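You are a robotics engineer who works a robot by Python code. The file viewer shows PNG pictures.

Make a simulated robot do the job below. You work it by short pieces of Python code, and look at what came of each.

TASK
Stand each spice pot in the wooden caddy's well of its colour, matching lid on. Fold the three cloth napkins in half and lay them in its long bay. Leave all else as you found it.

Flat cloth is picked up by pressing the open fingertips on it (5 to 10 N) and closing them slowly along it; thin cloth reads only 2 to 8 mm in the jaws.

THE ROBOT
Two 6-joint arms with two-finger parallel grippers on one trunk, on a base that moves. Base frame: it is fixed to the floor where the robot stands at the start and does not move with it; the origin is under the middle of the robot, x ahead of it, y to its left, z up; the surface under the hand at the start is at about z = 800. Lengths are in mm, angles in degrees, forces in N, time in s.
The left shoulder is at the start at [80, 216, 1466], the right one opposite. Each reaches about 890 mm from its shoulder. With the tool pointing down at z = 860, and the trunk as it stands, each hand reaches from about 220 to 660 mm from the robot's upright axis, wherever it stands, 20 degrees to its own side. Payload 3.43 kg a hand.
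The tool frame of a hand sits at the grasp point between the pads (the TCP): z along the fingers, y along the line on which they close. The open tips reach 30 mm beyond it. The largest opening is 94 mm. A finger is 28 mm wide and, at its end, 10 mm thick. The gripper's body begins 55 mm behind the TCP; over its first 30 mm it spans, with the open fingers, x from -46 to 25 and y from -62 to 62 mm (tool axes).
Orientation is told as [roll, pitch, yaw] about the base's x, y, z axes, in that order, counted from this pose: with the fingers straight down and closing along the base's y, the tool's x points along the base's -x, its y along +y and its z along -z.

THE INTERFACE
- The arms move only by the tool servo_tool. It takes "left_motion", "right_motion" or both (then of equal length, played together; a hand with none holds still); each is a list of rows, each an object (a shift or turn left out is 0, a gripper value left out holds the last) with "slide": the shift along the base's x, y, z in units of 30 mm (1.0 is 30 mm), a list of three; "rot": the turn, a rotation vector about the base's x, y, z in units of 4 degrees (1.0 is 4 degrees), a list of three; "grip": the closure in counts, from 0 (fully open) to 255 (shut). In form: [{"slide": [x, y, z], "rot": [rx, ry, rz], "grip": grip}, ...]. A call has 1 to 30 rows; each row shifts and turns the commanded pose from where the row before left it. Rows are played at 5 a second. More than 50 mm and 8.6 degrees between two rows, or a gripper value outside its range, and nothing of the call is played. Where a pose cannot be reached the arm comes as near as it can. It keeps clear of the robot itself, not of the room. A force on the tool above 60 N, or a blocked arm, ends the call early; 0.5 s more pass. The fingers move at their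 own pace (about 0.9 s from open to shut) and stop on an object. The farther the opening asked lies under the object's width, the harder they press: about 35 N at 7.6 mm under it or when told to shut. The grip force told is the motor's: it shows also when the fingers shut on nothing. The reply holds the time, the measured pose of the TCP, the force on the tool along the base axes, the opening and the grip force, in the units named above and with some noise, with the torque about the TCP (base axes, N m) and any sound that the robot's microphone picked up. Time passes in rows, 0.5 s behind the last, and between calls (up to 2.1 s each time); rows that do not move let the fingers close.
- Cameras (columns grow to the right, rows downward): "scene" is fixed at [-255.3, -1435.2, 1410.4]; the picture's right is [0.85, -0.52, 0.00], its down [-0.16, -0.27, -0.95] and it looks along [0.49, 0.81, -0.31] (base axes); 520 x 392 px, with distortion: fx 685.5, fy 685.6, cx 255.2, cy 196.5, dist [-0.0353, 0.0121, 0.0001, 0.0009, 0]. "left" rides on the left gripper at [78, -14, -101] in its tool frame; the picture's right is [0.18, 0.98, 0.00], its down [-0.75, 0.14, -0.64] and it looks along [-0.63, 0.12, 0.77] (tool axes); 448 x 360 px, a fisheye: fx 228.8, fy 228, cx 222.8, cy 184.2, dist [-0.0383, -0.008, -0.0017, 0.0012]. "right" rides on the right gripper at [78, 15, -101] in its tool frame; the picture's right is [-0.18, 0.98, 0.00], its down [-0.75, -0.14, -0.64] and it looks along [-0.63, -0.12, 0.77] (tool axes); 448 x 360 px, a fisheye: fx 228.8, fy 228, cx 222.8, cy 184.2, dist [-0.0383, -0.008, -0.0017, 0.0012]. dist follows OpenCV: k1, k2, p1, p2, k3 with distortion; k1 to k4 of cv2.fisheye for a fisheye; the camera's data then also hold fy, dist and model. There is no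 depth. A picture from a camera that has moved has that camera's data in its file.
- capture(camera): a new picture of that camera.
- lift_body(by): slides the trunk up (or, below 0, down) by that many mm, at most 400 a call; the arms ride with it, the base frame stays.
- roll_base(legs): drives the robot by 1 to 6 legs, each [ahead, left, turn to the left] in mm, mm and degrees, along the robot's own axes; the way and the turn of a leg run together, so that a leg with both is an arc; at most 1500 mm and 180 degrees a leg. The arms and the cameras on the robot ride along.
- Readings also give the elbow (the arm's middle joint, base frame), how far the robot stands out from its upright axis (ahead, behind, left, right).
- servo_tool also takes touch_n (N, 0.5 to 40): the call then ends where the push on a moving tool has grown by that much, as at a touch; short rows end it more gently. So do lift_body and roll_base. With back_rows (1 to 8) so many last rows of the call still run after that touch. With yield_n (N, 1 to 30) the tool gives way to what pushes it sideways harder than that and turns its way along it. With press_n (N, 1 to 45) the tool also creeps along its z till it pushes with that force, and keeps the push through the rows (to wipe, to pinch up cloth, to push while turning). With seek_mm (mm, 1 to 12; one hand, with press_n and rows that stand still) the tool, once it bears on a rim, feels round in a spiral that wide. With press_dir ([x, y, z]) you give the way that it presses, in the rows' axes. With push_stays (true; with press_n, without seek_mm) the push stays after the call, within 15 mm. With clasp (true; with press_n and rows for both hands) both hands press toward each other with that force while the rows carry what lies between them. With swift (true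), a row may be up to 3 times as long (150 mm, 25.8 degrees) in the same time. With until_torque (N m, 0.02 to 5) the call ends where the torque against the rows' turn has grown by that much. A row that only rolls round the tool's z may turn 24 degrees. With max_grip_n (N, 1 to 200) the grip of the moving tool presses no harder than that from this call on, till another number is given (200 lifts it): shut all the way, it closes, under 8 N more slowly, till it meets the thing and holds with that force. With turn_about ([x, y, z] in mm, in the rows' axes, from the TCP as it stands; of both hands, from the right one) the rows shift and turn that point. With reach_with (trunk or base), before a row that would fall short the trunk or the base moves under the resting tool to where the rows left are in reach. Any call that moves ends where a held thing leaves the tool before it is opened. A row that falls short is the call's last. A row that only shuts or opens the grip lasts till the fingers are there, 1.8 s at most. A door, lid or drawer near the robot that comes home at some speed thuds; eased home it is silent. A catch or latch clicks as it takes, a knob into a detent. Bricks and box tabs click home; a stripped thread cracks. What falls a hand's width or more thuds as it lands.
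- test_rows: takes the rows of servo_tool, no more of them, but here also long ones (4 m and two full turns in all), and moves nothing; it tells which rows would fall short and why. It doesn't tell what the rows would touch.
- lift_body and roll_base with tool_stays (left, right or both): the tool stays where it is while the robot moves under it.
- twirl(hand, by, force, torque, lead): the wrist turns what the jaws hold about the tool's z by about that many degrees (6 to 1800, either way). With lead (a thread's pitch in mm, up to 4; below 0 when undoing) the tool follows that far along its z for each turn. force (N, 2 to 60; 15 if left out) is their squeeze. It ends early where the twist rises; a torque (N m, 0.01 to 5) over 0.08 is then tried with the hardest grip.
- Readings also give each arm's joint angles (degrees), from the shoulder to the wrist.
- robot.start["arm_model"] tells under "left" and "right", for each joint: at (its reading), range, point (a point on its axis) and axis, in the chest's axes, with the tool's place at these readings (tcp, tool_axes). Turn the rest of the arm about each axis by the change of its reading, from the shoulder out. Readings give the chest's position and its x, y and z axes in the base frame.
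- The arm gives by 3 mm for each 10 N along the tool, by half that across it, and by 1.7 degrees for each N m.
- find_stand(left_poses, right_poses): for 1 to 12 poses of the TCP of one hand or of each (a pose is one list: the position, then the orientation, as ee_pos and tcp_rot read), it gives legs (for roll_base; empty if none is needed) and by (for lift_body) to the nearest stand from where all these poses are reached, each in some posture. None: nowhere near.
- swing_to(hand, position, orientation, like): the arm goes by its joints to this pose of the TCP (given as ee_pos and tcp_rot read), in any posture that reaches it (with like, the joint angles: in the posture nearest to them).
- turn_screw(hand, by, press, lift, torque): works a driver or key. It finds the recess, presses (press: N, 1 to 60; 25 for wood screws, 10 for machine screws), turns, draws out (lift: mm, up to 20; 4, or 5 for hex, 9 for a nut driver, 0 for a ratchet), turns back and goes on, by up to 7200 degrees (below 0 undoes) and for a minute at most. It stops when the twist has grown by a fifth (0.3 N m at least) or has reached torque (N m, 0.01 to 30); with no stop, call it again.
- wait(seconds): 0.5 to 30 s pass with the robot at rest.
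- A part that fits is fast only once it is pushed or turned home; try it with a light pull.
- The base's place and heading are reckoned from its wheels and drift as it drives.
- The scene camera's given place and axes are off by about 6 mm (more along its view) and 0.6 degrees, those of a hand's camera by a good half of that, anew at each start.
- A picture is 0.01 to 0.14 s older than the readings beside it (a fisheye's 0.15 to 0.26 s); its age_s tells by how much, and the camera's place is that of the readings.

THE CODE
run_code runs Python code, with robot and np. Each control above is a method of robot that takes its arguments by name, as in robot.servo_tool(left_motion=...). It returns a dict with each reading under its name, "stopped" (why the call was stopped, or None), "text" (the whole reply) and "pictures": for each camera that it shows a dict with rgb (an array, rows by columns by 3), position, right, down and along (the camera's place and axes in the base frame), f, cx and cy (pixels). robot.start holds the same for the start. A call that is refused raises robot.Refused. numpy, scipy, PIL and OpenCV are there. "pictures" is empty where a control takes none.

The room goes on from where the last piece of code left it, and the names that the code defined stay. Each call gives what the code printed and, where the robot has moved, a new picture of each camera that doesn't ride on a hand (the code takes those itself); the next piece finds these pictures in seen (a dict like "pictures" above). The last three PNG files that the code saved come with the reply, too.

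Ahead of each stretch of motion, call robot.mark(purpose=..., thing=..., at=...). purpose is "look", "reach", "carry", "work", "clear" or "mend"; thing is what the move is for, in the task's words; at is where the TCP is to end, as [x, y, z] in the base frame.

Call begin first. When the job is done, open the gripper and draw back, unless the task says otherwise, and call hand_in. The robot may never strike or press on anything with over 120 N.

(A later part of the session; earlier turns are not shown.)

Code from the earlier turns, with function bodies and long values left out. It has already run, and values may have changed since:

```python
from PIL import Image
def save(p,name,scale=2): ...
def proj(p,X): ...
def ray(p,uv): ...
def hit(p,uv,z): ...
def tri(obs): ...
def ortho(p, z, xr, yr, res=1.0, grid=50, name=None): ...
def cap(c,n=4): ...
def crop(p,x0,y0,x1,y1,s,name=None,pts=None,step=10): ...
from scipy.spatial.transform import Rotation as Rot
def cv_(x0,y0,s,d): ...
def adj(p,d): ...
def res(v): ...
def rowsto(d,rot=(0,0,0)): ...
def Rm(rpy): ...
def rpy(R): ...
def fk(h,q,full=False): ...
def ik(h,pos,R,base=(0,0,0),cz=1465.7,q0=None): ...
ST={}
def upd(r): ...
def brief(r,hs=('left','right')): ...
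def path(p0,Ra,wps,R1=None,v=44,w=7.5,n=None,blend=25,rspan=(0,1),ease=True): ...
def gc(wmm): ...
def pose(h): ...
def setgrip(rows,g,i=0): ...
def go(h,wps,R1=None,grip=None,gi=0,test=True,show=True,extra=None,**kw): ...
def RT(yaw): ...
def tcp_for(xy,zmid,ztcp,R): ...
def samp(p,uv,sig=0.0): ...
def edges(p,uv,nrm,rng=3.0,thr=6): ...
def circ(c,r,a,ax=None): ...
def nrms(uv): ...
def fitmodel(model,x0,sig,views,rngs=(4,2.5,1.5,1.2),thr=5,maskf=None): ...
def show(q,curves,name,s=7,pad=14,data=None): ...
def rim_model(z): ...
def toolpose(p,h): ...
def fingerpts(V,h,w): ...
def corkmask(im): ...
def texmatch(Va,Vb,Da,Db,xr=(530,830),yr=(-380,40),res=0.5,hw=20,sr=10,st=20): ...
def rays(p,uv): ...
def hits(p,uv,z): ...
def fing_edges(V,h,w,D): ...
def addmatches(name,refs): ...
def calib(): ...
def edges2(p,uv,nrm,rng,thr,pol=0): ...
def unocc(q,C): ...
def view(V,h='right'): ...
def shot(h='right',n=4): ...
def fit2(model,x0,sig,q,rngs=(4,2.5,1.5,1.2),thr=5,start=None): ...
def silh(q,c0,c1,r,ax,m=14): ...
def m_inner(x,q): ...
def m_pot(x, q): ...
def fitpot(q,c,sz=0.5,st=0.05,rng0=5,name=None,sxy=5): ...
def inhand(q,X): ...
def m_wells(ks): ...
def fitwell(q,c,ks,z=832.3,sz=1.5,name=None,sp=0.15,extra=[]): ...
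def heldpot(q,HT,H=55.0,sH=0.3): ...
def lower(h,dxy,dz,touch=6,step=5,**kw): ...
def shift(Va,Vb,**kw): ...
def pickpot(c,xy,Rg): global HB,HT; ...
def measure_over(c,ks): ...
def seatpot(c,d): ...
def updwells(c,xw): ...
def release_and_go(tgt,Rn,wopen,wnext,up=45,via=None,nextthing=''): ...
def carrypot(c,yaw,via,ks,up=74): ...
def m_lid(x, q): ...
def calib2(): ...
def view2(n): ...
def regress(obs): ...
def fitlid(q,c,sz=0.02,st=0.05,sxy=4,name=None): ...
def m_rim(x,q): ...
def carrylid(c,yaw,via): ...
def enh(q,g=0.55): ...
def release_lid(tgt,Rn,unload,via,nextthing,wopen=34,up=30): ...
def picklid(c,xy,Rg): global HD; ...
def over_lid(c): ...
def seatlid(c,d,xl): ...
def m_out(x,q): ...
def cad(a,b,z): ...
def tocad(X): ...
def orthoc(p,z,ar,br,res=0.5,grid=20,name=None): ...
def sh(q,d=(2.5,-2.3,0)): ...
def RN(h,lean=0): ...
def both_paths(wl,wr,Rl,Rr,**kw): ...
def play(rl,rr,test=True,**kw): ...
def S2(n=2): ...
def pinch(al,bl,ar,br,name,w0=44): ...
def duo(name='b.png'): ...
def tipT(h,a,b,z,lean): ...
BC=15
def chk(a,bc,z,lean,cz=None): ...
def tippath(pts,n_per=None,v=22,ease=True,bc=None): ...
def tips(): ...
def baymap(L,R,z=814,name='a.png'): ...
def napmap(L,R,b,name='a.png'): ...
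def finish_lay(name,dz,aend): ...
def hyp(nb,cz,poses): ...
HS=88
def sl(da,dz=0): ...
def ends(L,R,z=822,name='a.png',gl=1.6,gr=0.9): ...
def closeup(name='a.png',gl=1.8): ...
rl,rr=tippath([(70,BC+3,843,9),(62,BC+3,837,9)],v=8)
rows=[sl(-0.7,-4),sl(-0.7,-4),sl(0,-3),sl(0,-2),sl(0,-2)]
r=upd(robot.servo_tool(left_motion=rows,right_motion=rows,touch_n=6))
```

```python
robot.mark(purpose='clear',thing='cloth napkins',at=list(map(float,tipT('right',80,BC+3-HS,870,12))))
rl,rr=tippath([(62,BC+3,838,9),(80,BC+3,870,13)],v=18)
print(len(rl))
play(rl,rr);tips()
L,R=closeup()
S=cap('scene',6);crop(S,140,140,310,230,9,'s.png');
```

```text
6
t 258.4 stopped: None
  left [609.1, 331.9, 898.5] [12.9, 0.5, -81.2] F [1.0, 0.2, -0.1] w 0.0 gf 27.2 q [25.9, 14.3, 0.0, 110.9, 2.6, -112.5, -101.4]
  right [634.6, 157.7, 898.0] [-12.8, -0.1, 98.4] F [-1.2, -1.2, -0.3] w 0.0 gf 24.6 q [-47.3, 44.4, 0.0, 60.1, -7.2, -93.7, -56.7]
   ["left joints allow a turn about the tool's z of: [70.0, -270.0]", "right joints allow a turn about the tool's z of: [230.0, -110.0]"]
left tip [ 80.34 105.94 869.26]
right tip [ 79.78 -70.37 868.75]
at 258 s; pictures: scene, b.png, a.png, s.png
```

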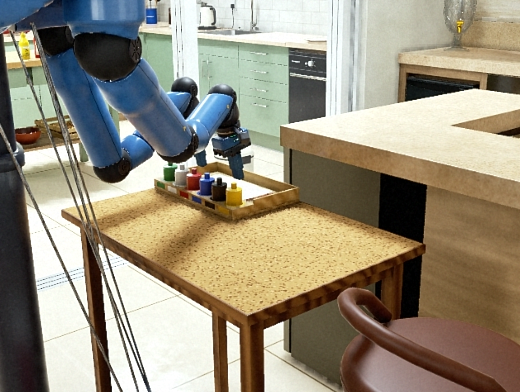

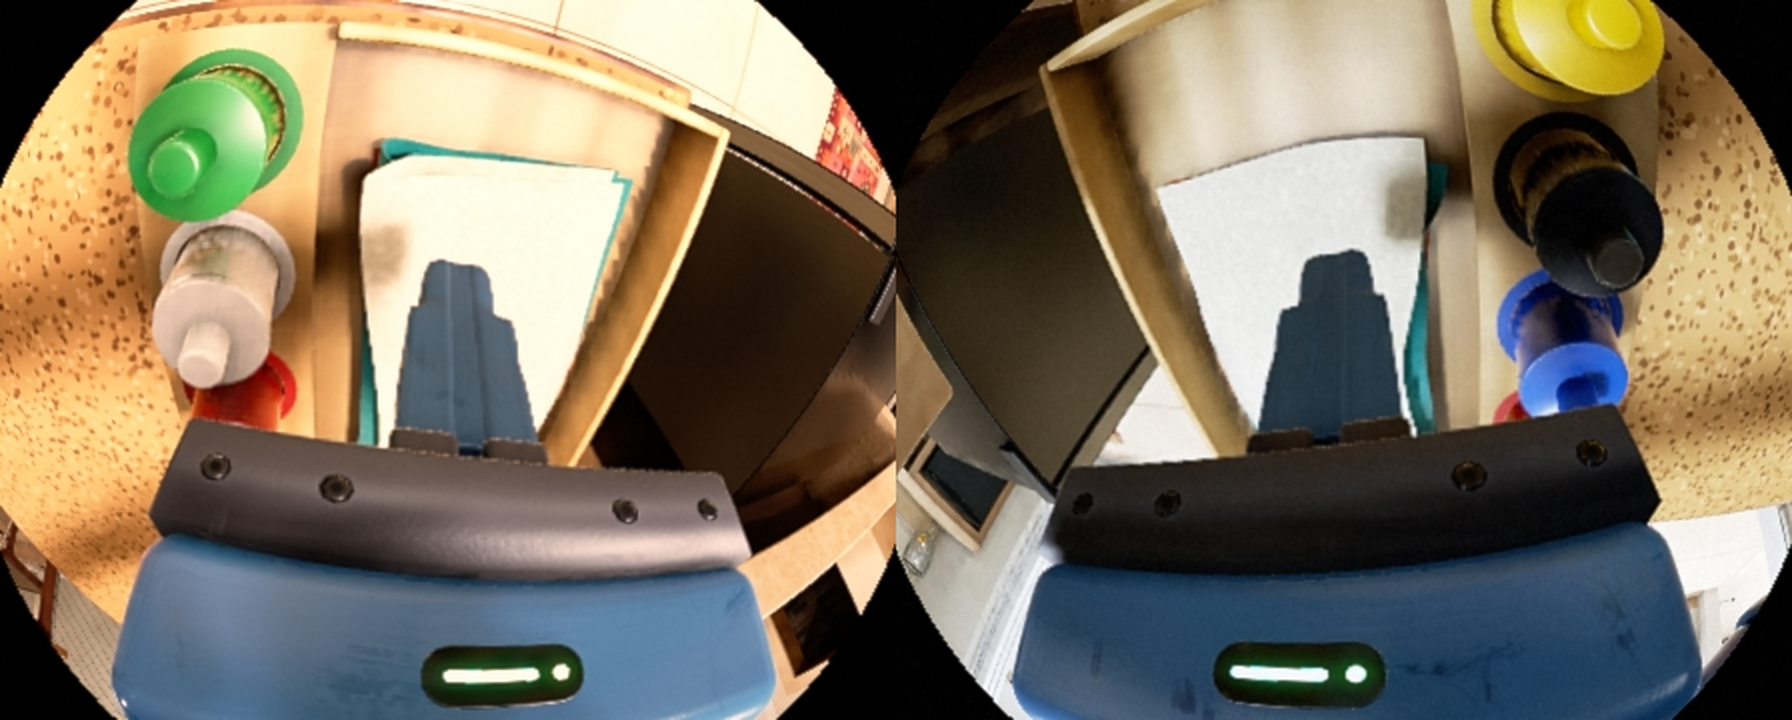

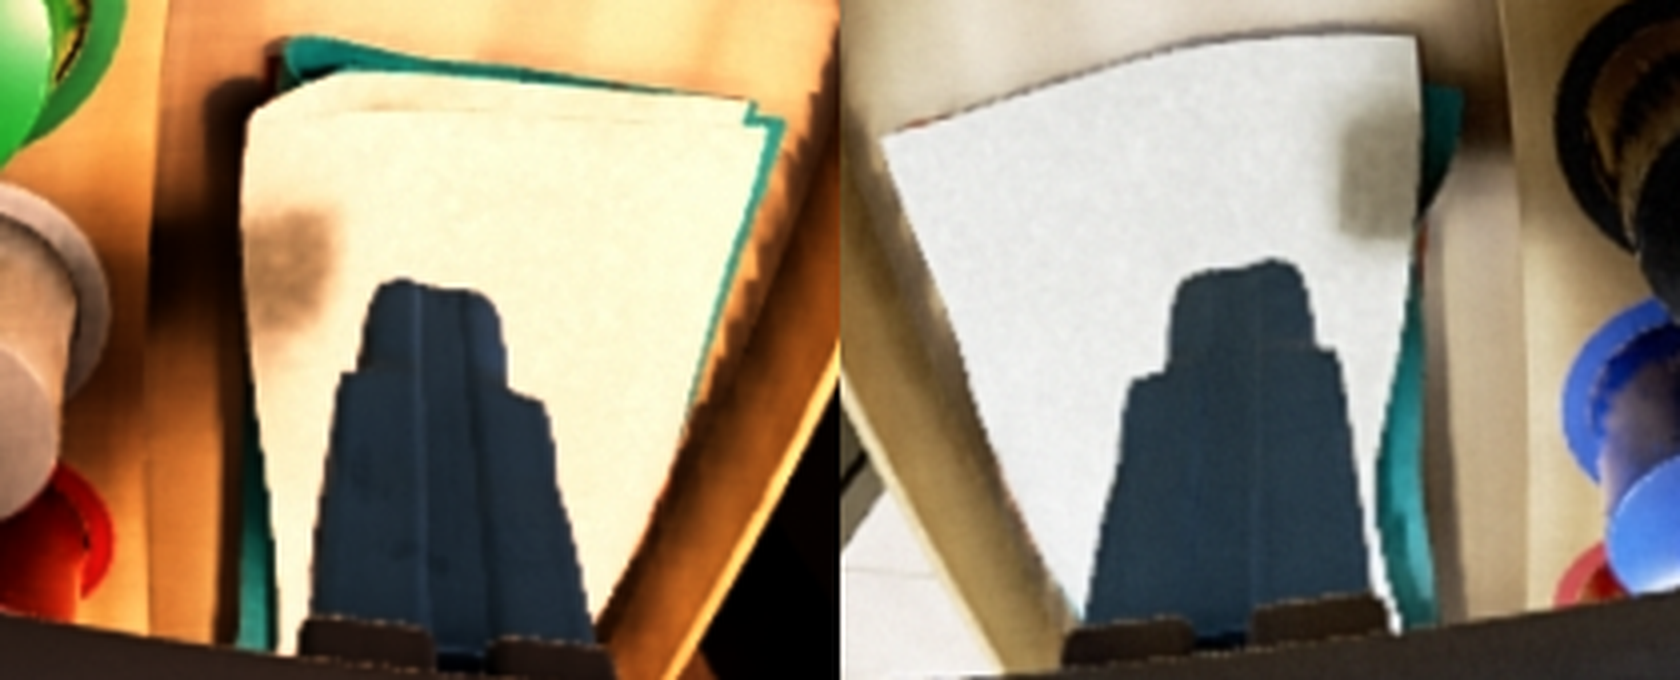

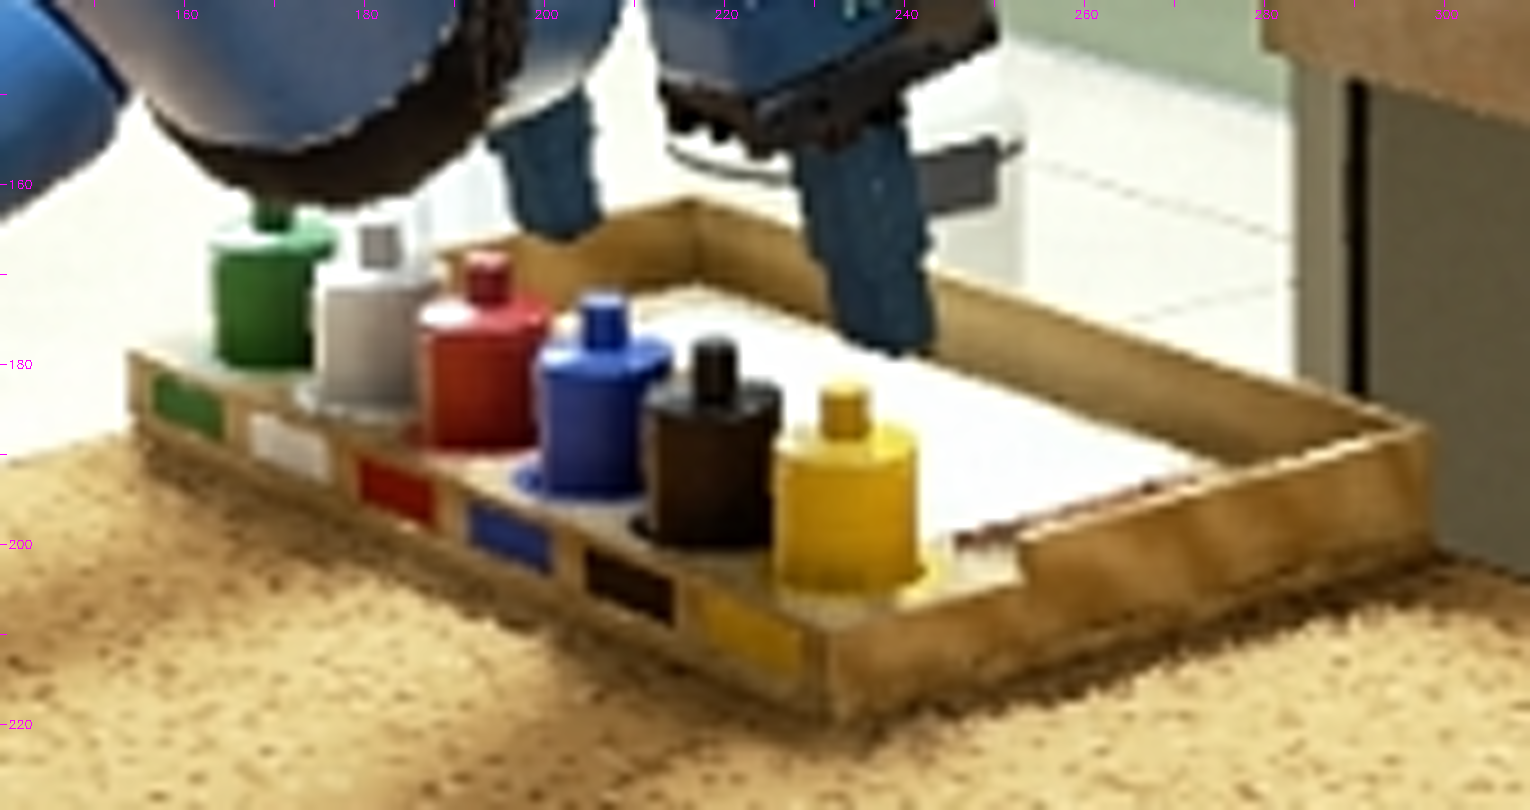

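```python
L=shot('left',8);R=shot('right',8)
L_870,R_870=L,R
A=orthoc(enh(view(L,'left'),1.3),830,(20,200),(0,190),0.25);C=orthoc(enh(view(R),0.8),830,(20,200),(-150,40),0.25)
Image.fromarray(np.hstack([A,C])).save('a.png')
crop(enh(view(L,'left'),0.9),160,55,260,230,6,'b.png');crop(enh(view(R),0.7),220,55,320,230,6,'s.png');
```

```text
at 258 s; pictures: a.png, b.png, s.png
```

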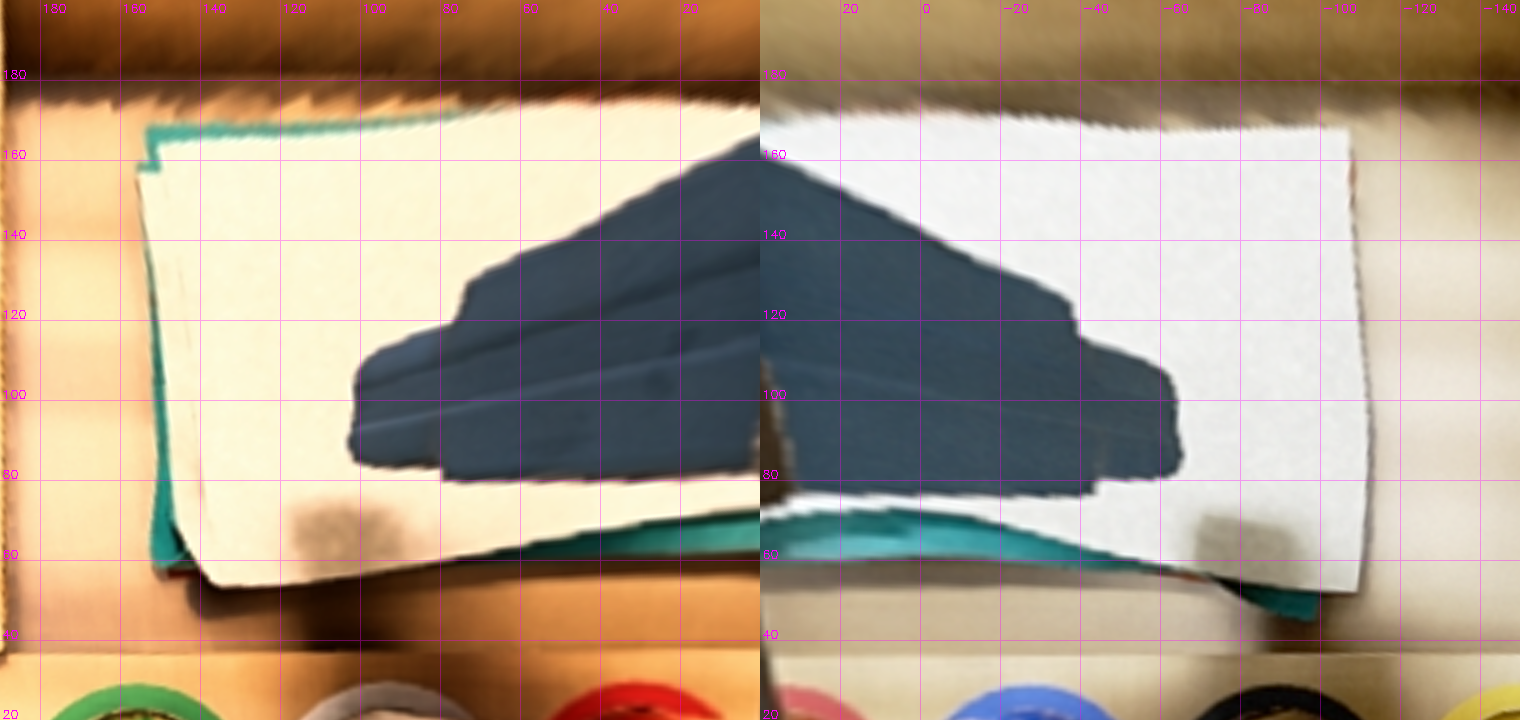

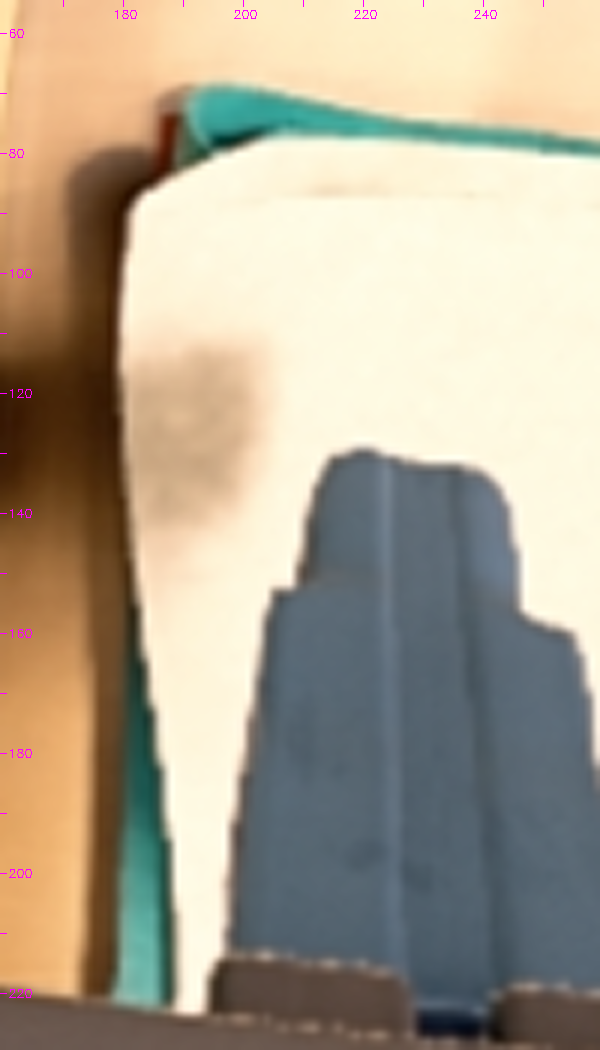

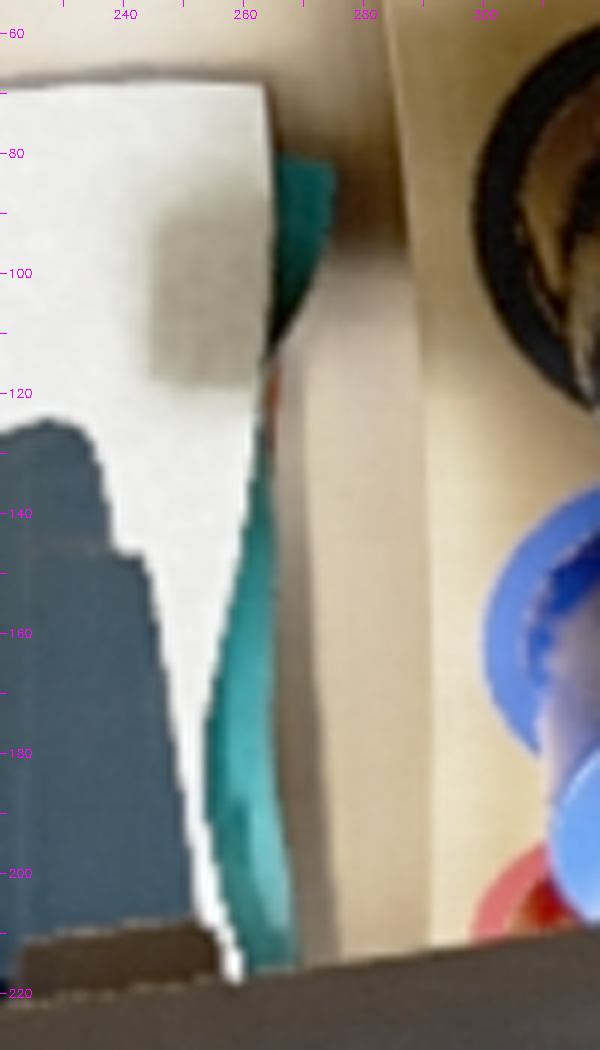

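```python
for a_,z_,ln in ((-40,880,28),(-40,870,25),(-20,880,25),(-60,880,32)):
    rl,rr=tippath([(a_,BC+3,z_,ln)],v=30)
    print(a_,z_,ln,len(rl),robot.test_rows(left_motion=rl,right_motion=rr)['text'][:300])
print({k:ST[k] for k in ST if 'elbow' in k or 'trunk' in k or 'chest' in k})
```

```text
-40 880 28 7 right hand would fall short: row 5, 6, 7 (row 5: the arm would meet the robot's body; short by 8.0 mm and 1.0 degrees; no clear posture reaches the last pose from here; it does with the base 0.0 mm ahead and 100.0 to the left; it does with the tool turned by [-2.0, 15.0, 0.0] degrees about the base 
-40 870 25 7 right hand would fall short: row 6, 7 (row 6: the arm would meet the robot's body; short by 14.0 mm and 1.0 degrees; no clear posture reaches the last pose from here; it does with the base 0.0 mm ahead and 100.0 to the left; it does with the tool turned by [-2.0, 15.0, 0.0] degrees about the base ax
-20 880 25 7 right hand would fall short: row 7 (row 7: the arm would meet the robot's body; short by 3.0 mm and 0.0 degrees; no clear posture reaches the last pose from here; it does with the base 0.0 mm ahead and 100.0 to the left; it does with the tool turned by [-2.0, 15.0, 0.0] degrees about the base axes; 
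-60 880 32 8 left hand would fall short: row 7, 8 (row 7: the arm would meet the robot's body; short by 8.0 mm and 1.0 degrees; no clear posture reaches the last pose from here; it does with the base -71.0 mm ahead and 71.0 to the left; it does with the tool turned by [-2.0, 15.0, 0.0] degrees about the base axe
{'left_elbow': [302.0, 221.0, 946.0], 'right_elbow': [357.0, -65.0, 1055.0], 'trunk travel left (down, up)': [-619.0, 221.0], 'chest position': [89.3, -33.6, 1287.5], 'chest axes': [[0.9969, -0.0789, -0.0003], [0.0789, 0.9969, -0.0001], [0.0003, 0.0, 1.0]]}
at 258 s; pictures: scene
```

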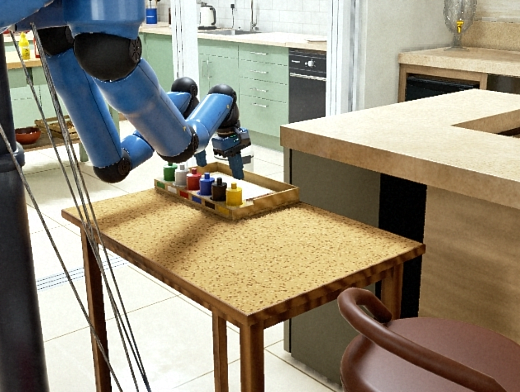

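```python
def line_rows(h,a,b,z,ln,n,grip=None):
    p,Rr=pose(h);X1=tipT(h,a,b,z,ln);R1=RN(h,ln)
    k=np.array([min(1,(i+0.6)/2.6,(n-1-i+0.45)/3.0) for i in range(n)]);k/=k.sum()
    rv=np.degrees(Rot.from_matrix(R1@Rr.T).as_rotvec())
    rows=[{'slide':list((X1-p)*ki/30),'rot':list(rv*ki/4)} for ki in k]
    if grip is not None:
        for r_ in rows: r_['grip']=grip
    return rows
for (al,bl,ar,br,z_,ln) in ((0,110,-30,-190,865,22),(-10,110,-40,-190,860,24),(10,110,-20,-170,869,20)):
    rl=line_rows('left',al,bl,z_,ln,8,0);rr=line_rows('right',ar,br,z_,ln,8,0)
    print(al,bl,ar,br,z_,ln,robot.test_rows(left_motion=rl,right_motion=rr)['text'][:200])
```

```text
0 110 -30 -190 865 22 every row is in reach
-10 110 -40 -190 860 24 every row is in reach
10 110 -20 -170 869 20 every row is in reach
at 258 s; pictures: scene
```

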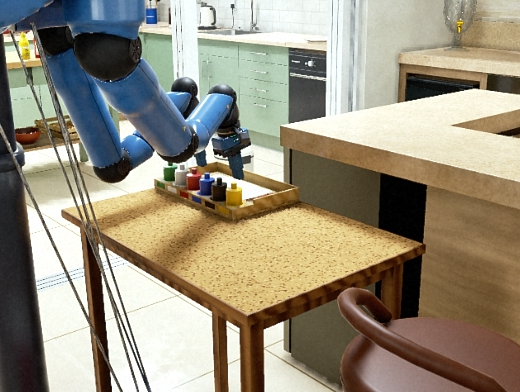

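```python
robot.mark(purpose='clear',thing='wooden caddy with pots and napkins',at=list(map(float,tipT('right',-40,-190,1010,24))))
r=upd(robot.lift_body(by=150));brief(r);tips()
L_up=shot('left',8);R_up=shot('right',8)
Image.fromarray(np.hstack([L_up['rgb'],R_up['rgb']])).resize((1792,720),Image.LANCZOS).save('b.png')
A=orthoc(enh(view(L_up,'left'),1.3),830,(-50,210),(0,200),0.3);C=orthoc(enh(view(R_up),0.8),830,(-50,210),(-200,40),0.3)
Image.fromarray(np.hstack([A,C])).save('a.png')
```

```text
t 260.9 stopped: None
  left [608.4, 331.6, 1047.6] [12.9, 0.4, -81.2] F [1.0, 1.4, -0.1] w 0.0 gf 27.2 q [25.9, 14.2, 0.0, 111.1, 2.6, -112.5, -101.4]
  right [635.2, 157.8, 1047.2] [-12.8, -0.1, 98.4] F [0.0, -0.8, -2.1] w 0.0 gf 25.3 q [-47.3, 44.5, 0.0, 59.9, -7.1, -93.6, -56.7]
left tip [  79.61  105.69 1018.36]
right tip [  80.39  -70.36 1017.95]
at 261 s; pictures: scene, b.png, a.png
```

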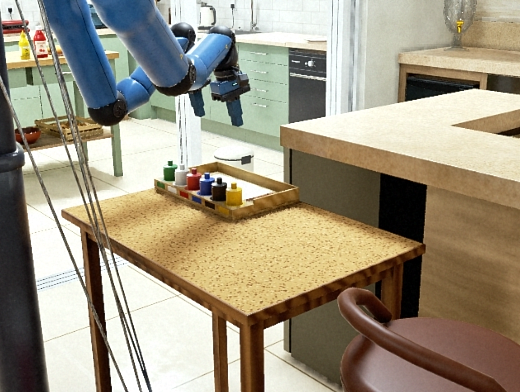

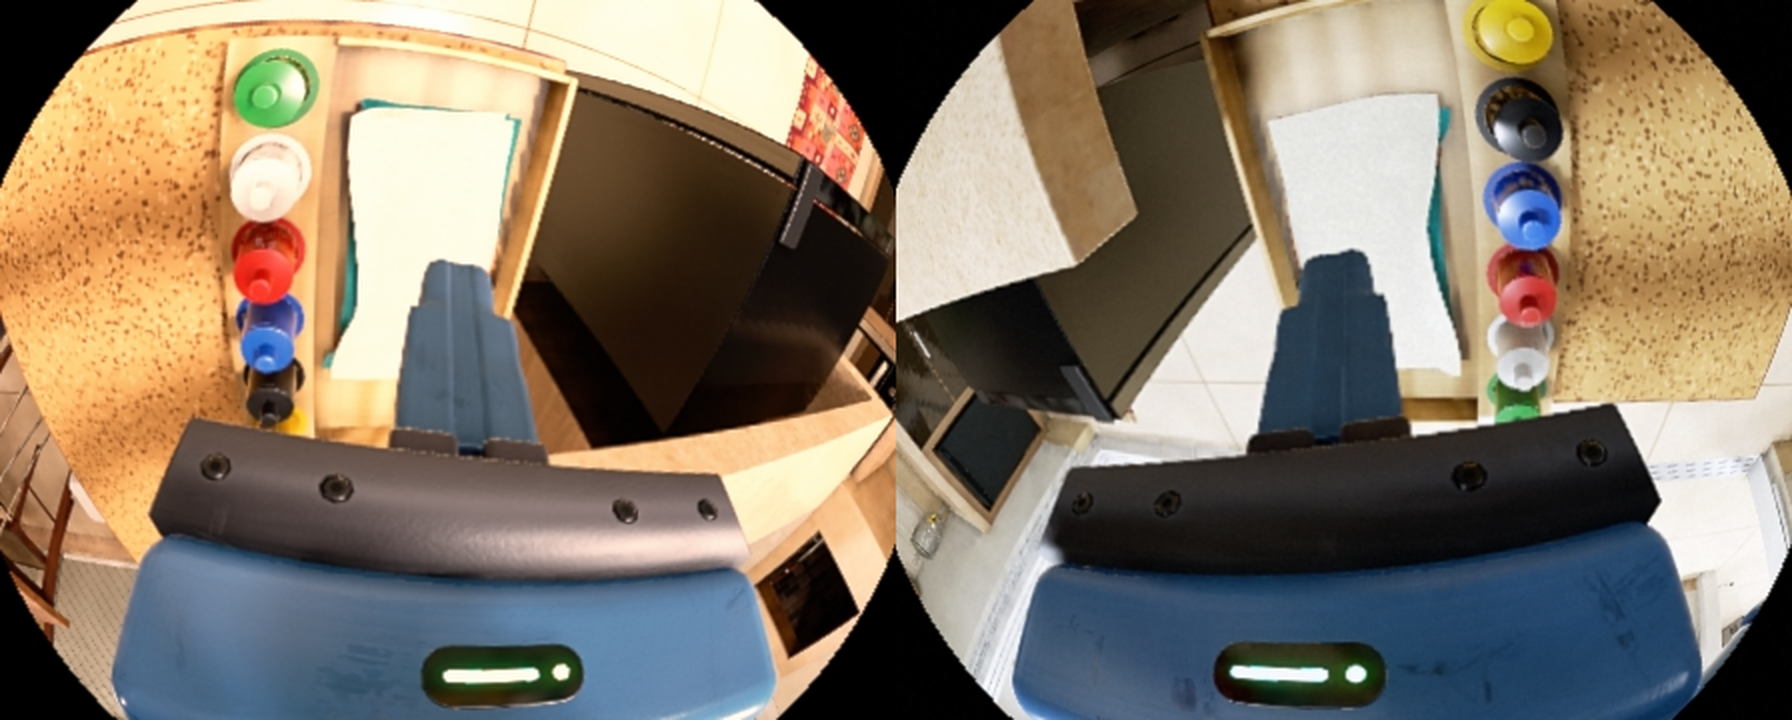

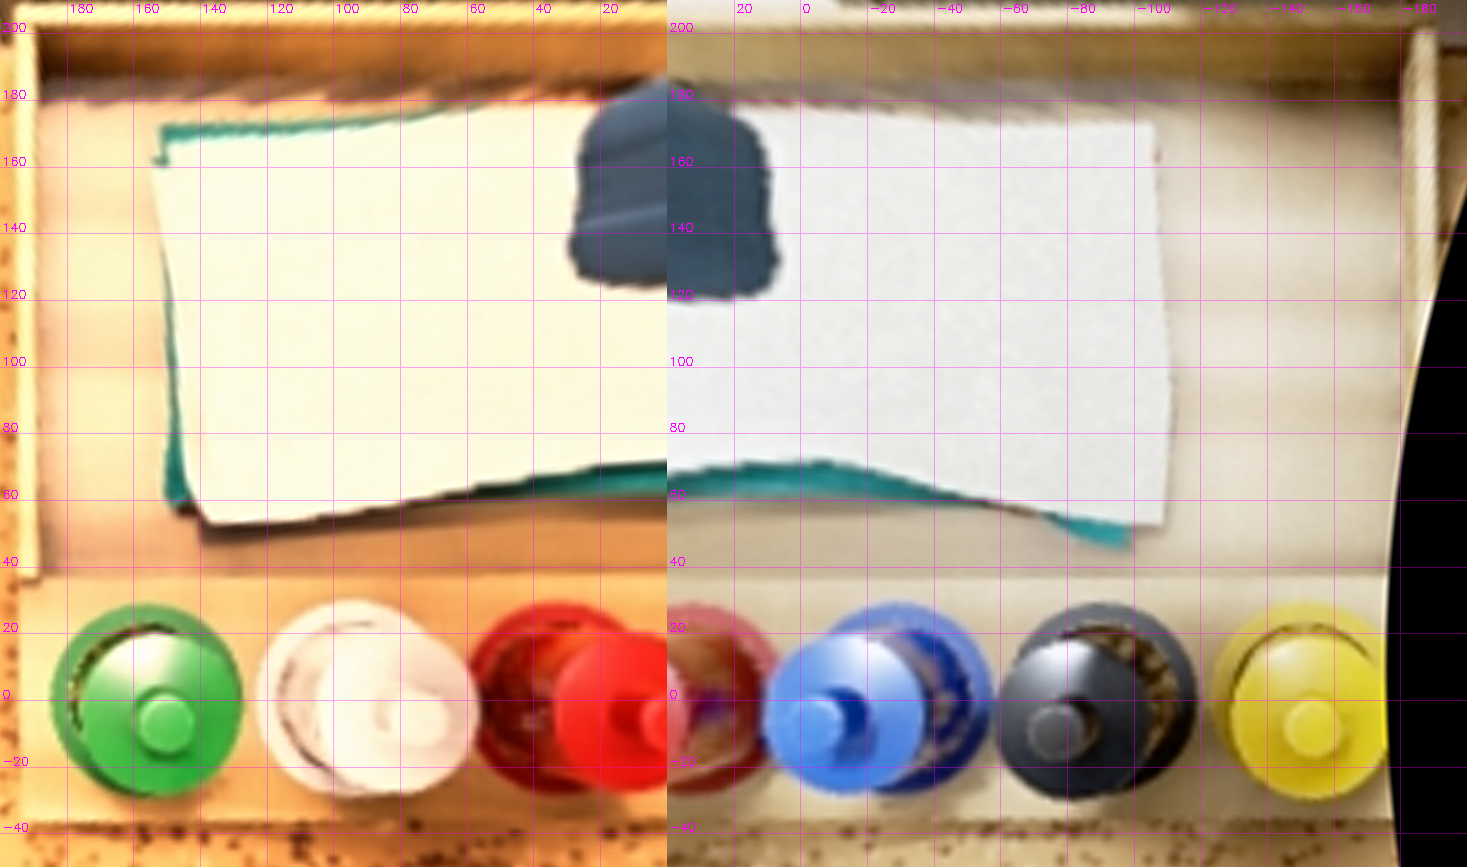

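```python
rl=line_rows('left',-10,110,1009,24,8,0);rr=line_rows('right',-40,-190,1009,24,8,0)
play(rl,rr);tips()
L,R=duo('b.png')
S=cap('scene',8);crop(S,140,140,310,230,9,'s.png')
P0=robot.start['pictures']['scene']['rgb']
Image.fromarray(np.hstack([P0,S['rgb']])).resize((1872,706),Image.LANCZOS).save('a.png')
```

```text
t 262.8 stopped: None
  left [513.4, 322.3, 1036.9] [24.3, -0.2, -81.7] F [3.0, 0.0, 0.6] w 94.1 gf 0.1 q [33.6, -6.3, 0.0, 131.1, 8.7, -101.8, -107.1]
  right [527.8, 21.2, 1037.0] [-24.0, 0.2, 98.8] F [0.0, -0.9, -2.1] w 93.4 gf 0.1 q [-46.5, 11.0, 0.0, 110.9, -13.3, -101.2, -61.9]
   ["left joints allow a turn about the tool's z of: [60.0, -280.0]", "right joints allow a turn about the tool's z of: [230.0, -110.0]"]
left tip [ -10.08  110.15 1009.56]
right tip [ -40.45 -189.67 1009.59]
at 263 s; pictures: scene, b.png, s.png, a.png
```

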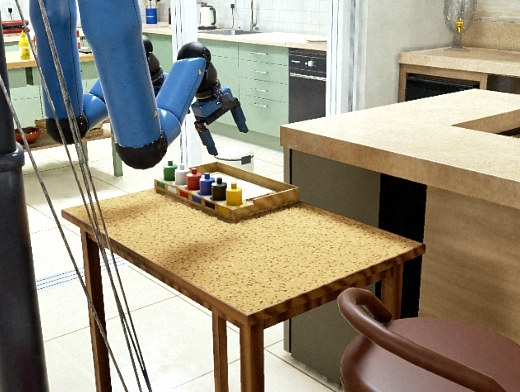

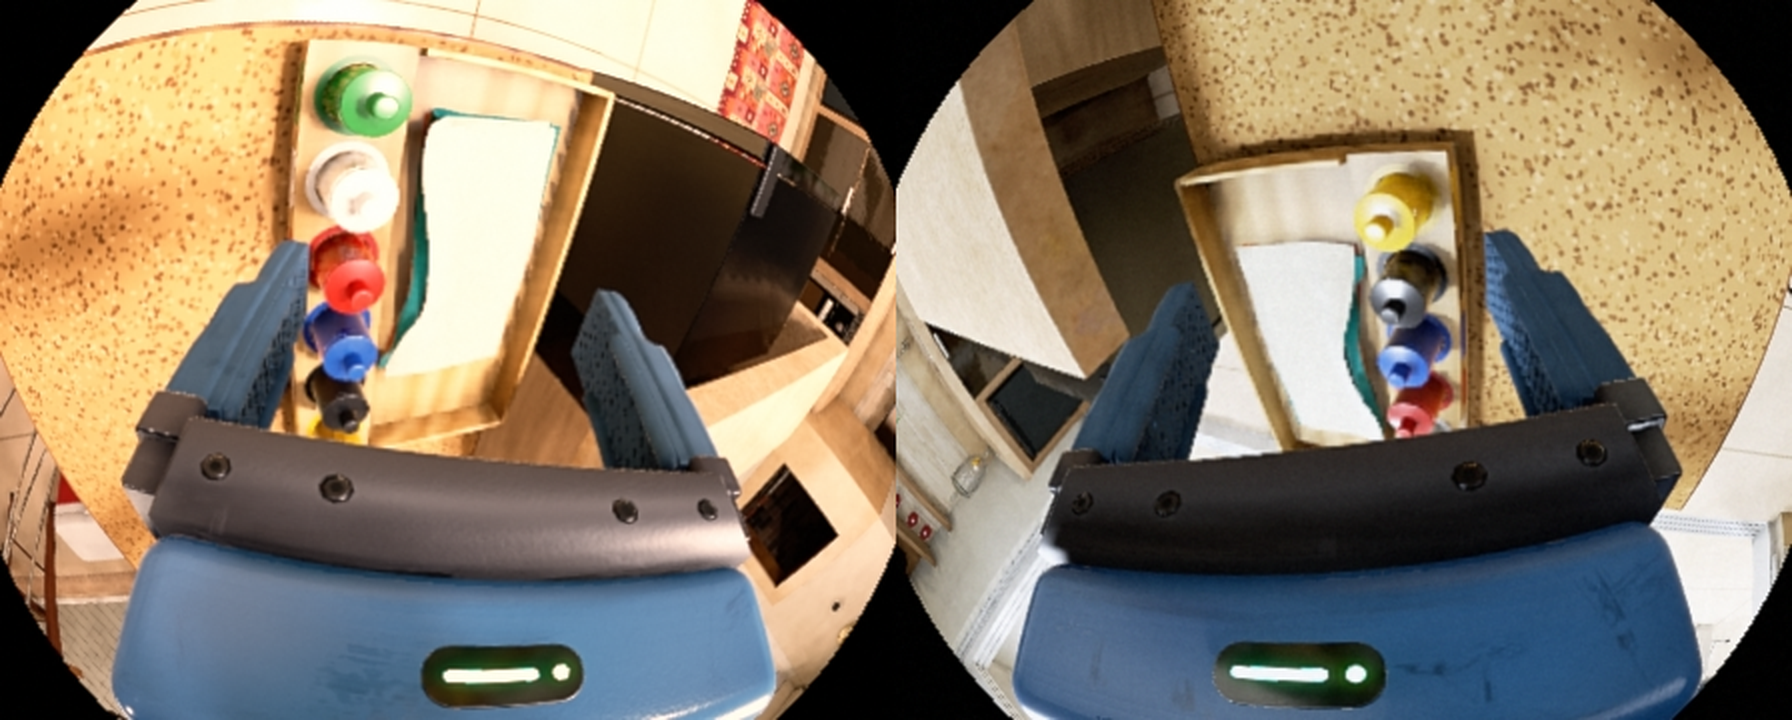

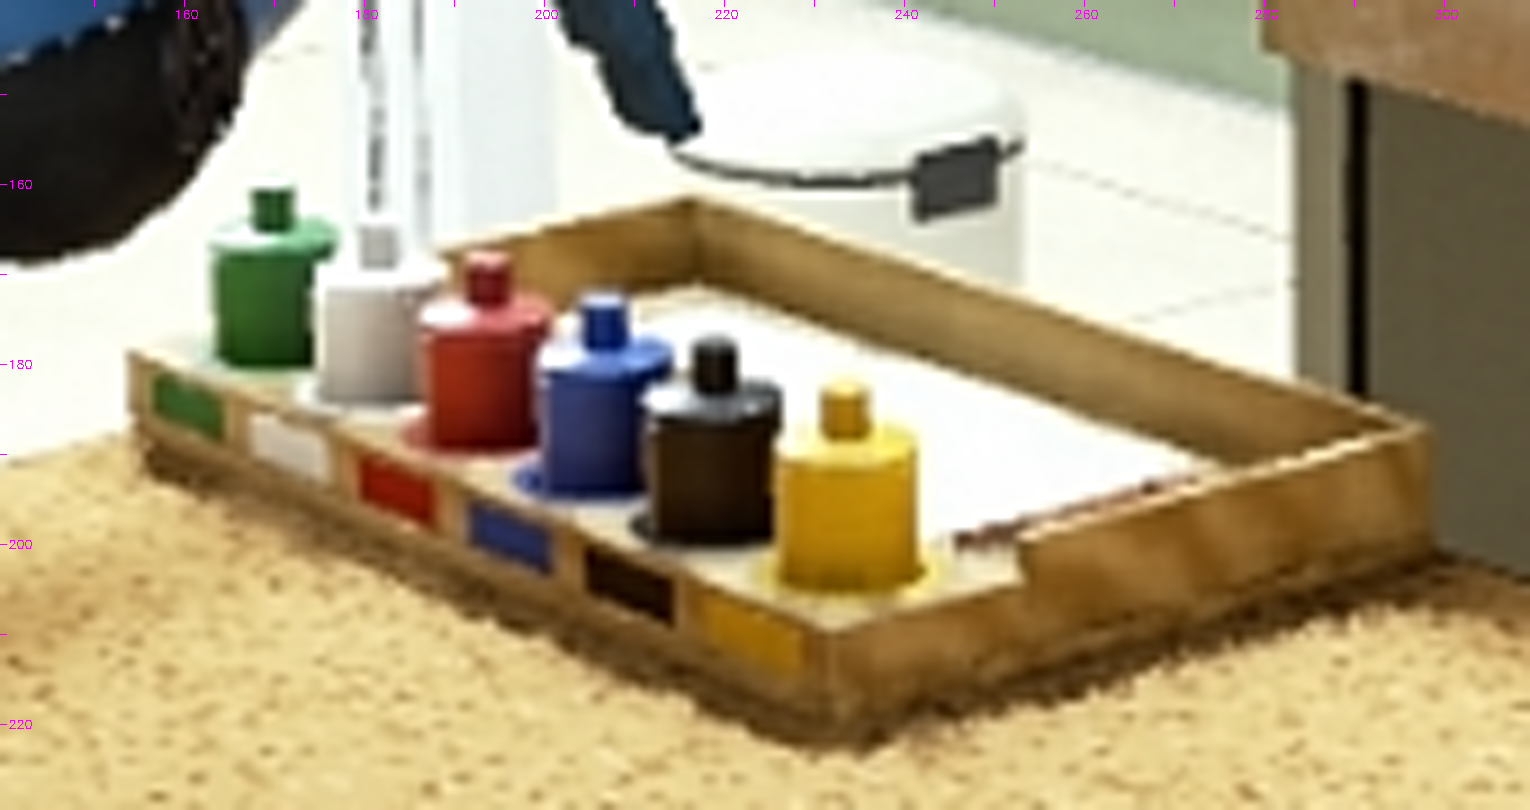

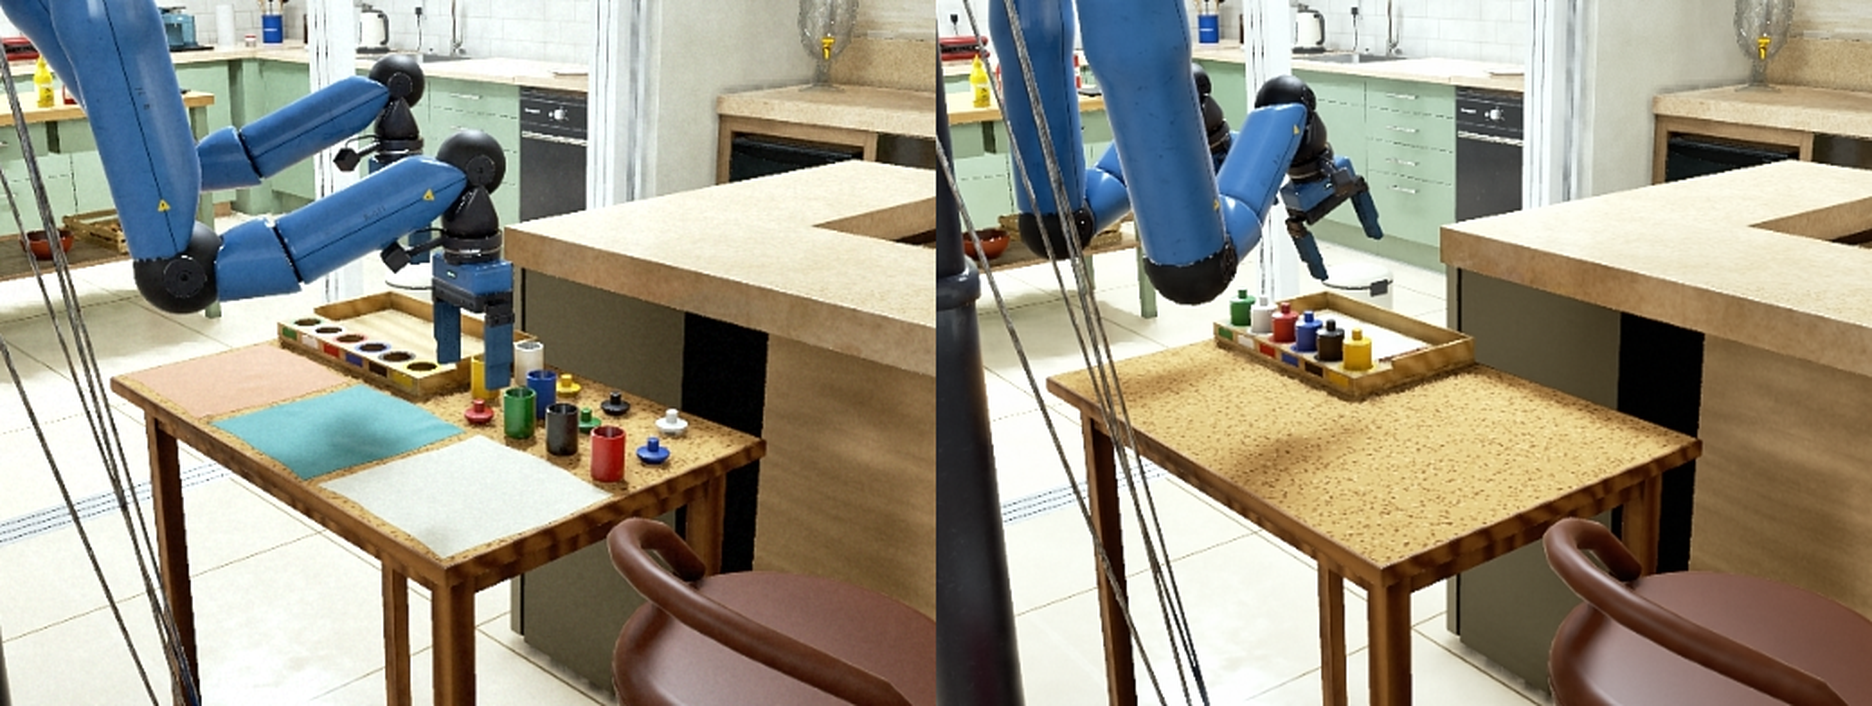

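```python
Lf=shot('left',8);Rf=shot('right',8)
from scipy.ndimage import map_coordinates
def edge_a(q,b,z):
    aa=np.arange(35,100,0.25);X=np.array([cad(a,b,z) for a in aa]);uv=np.array(proj(q,X))
    g=map_coordinates(q['rgb'][...,0].astype(float),[uv[:,1],uv[:,0]],order=1)
    hi=g[-20:].mean();i=len(g)-1
    lo=g[(aa>45)].min()
    while i>0 and g[i]>(hi+lo)/2: i-=1
    return aa[i]
for h,V1,V2,bs in (('left',L_up,Lf,(110,80,50,20,0,-20)),('right',R_up,Rf,(20,0,-20,-40))):
    q1,q2=view(V1,h),view(V2,h)
    for b in bs:
        zs=np.arange(815,870,1.);d=np.array([edge_a(q1,b,z)-edge_a(q2,b,z) for z in zs]);i=np.argmin(abs(d))
        print(h,b,'fold z',zs[i],'a',edge_a(q1,b,zs[i]),'res',d[i])
```

```text
left 110 fold z 831.0 a 53.75 res 0.0
left 80 fold z 834.0 a 59.0 res 0.0
left 50 fold z 843.0 a 64.25 res -0.25
left 20 fold z 842.0 a 69.5 res 0.0
left 0 fold z 843.0 a 70.75 res 0.0
left -20 fold z 840.0 a 69.75 res 0.0
right 20 fold z 839.0 a 69.0 res -0.5
right 0 fold z 841.0 a 69.75 res -0.25
right -20 fold z 838.0 a 69.25 res 0.0
right -40 fold z 835.0 a 64.0 res 0.25
at 263 s; pictures: none, as the robot has not moved
```

Request:
hand_in()

```text
Handed in.
```

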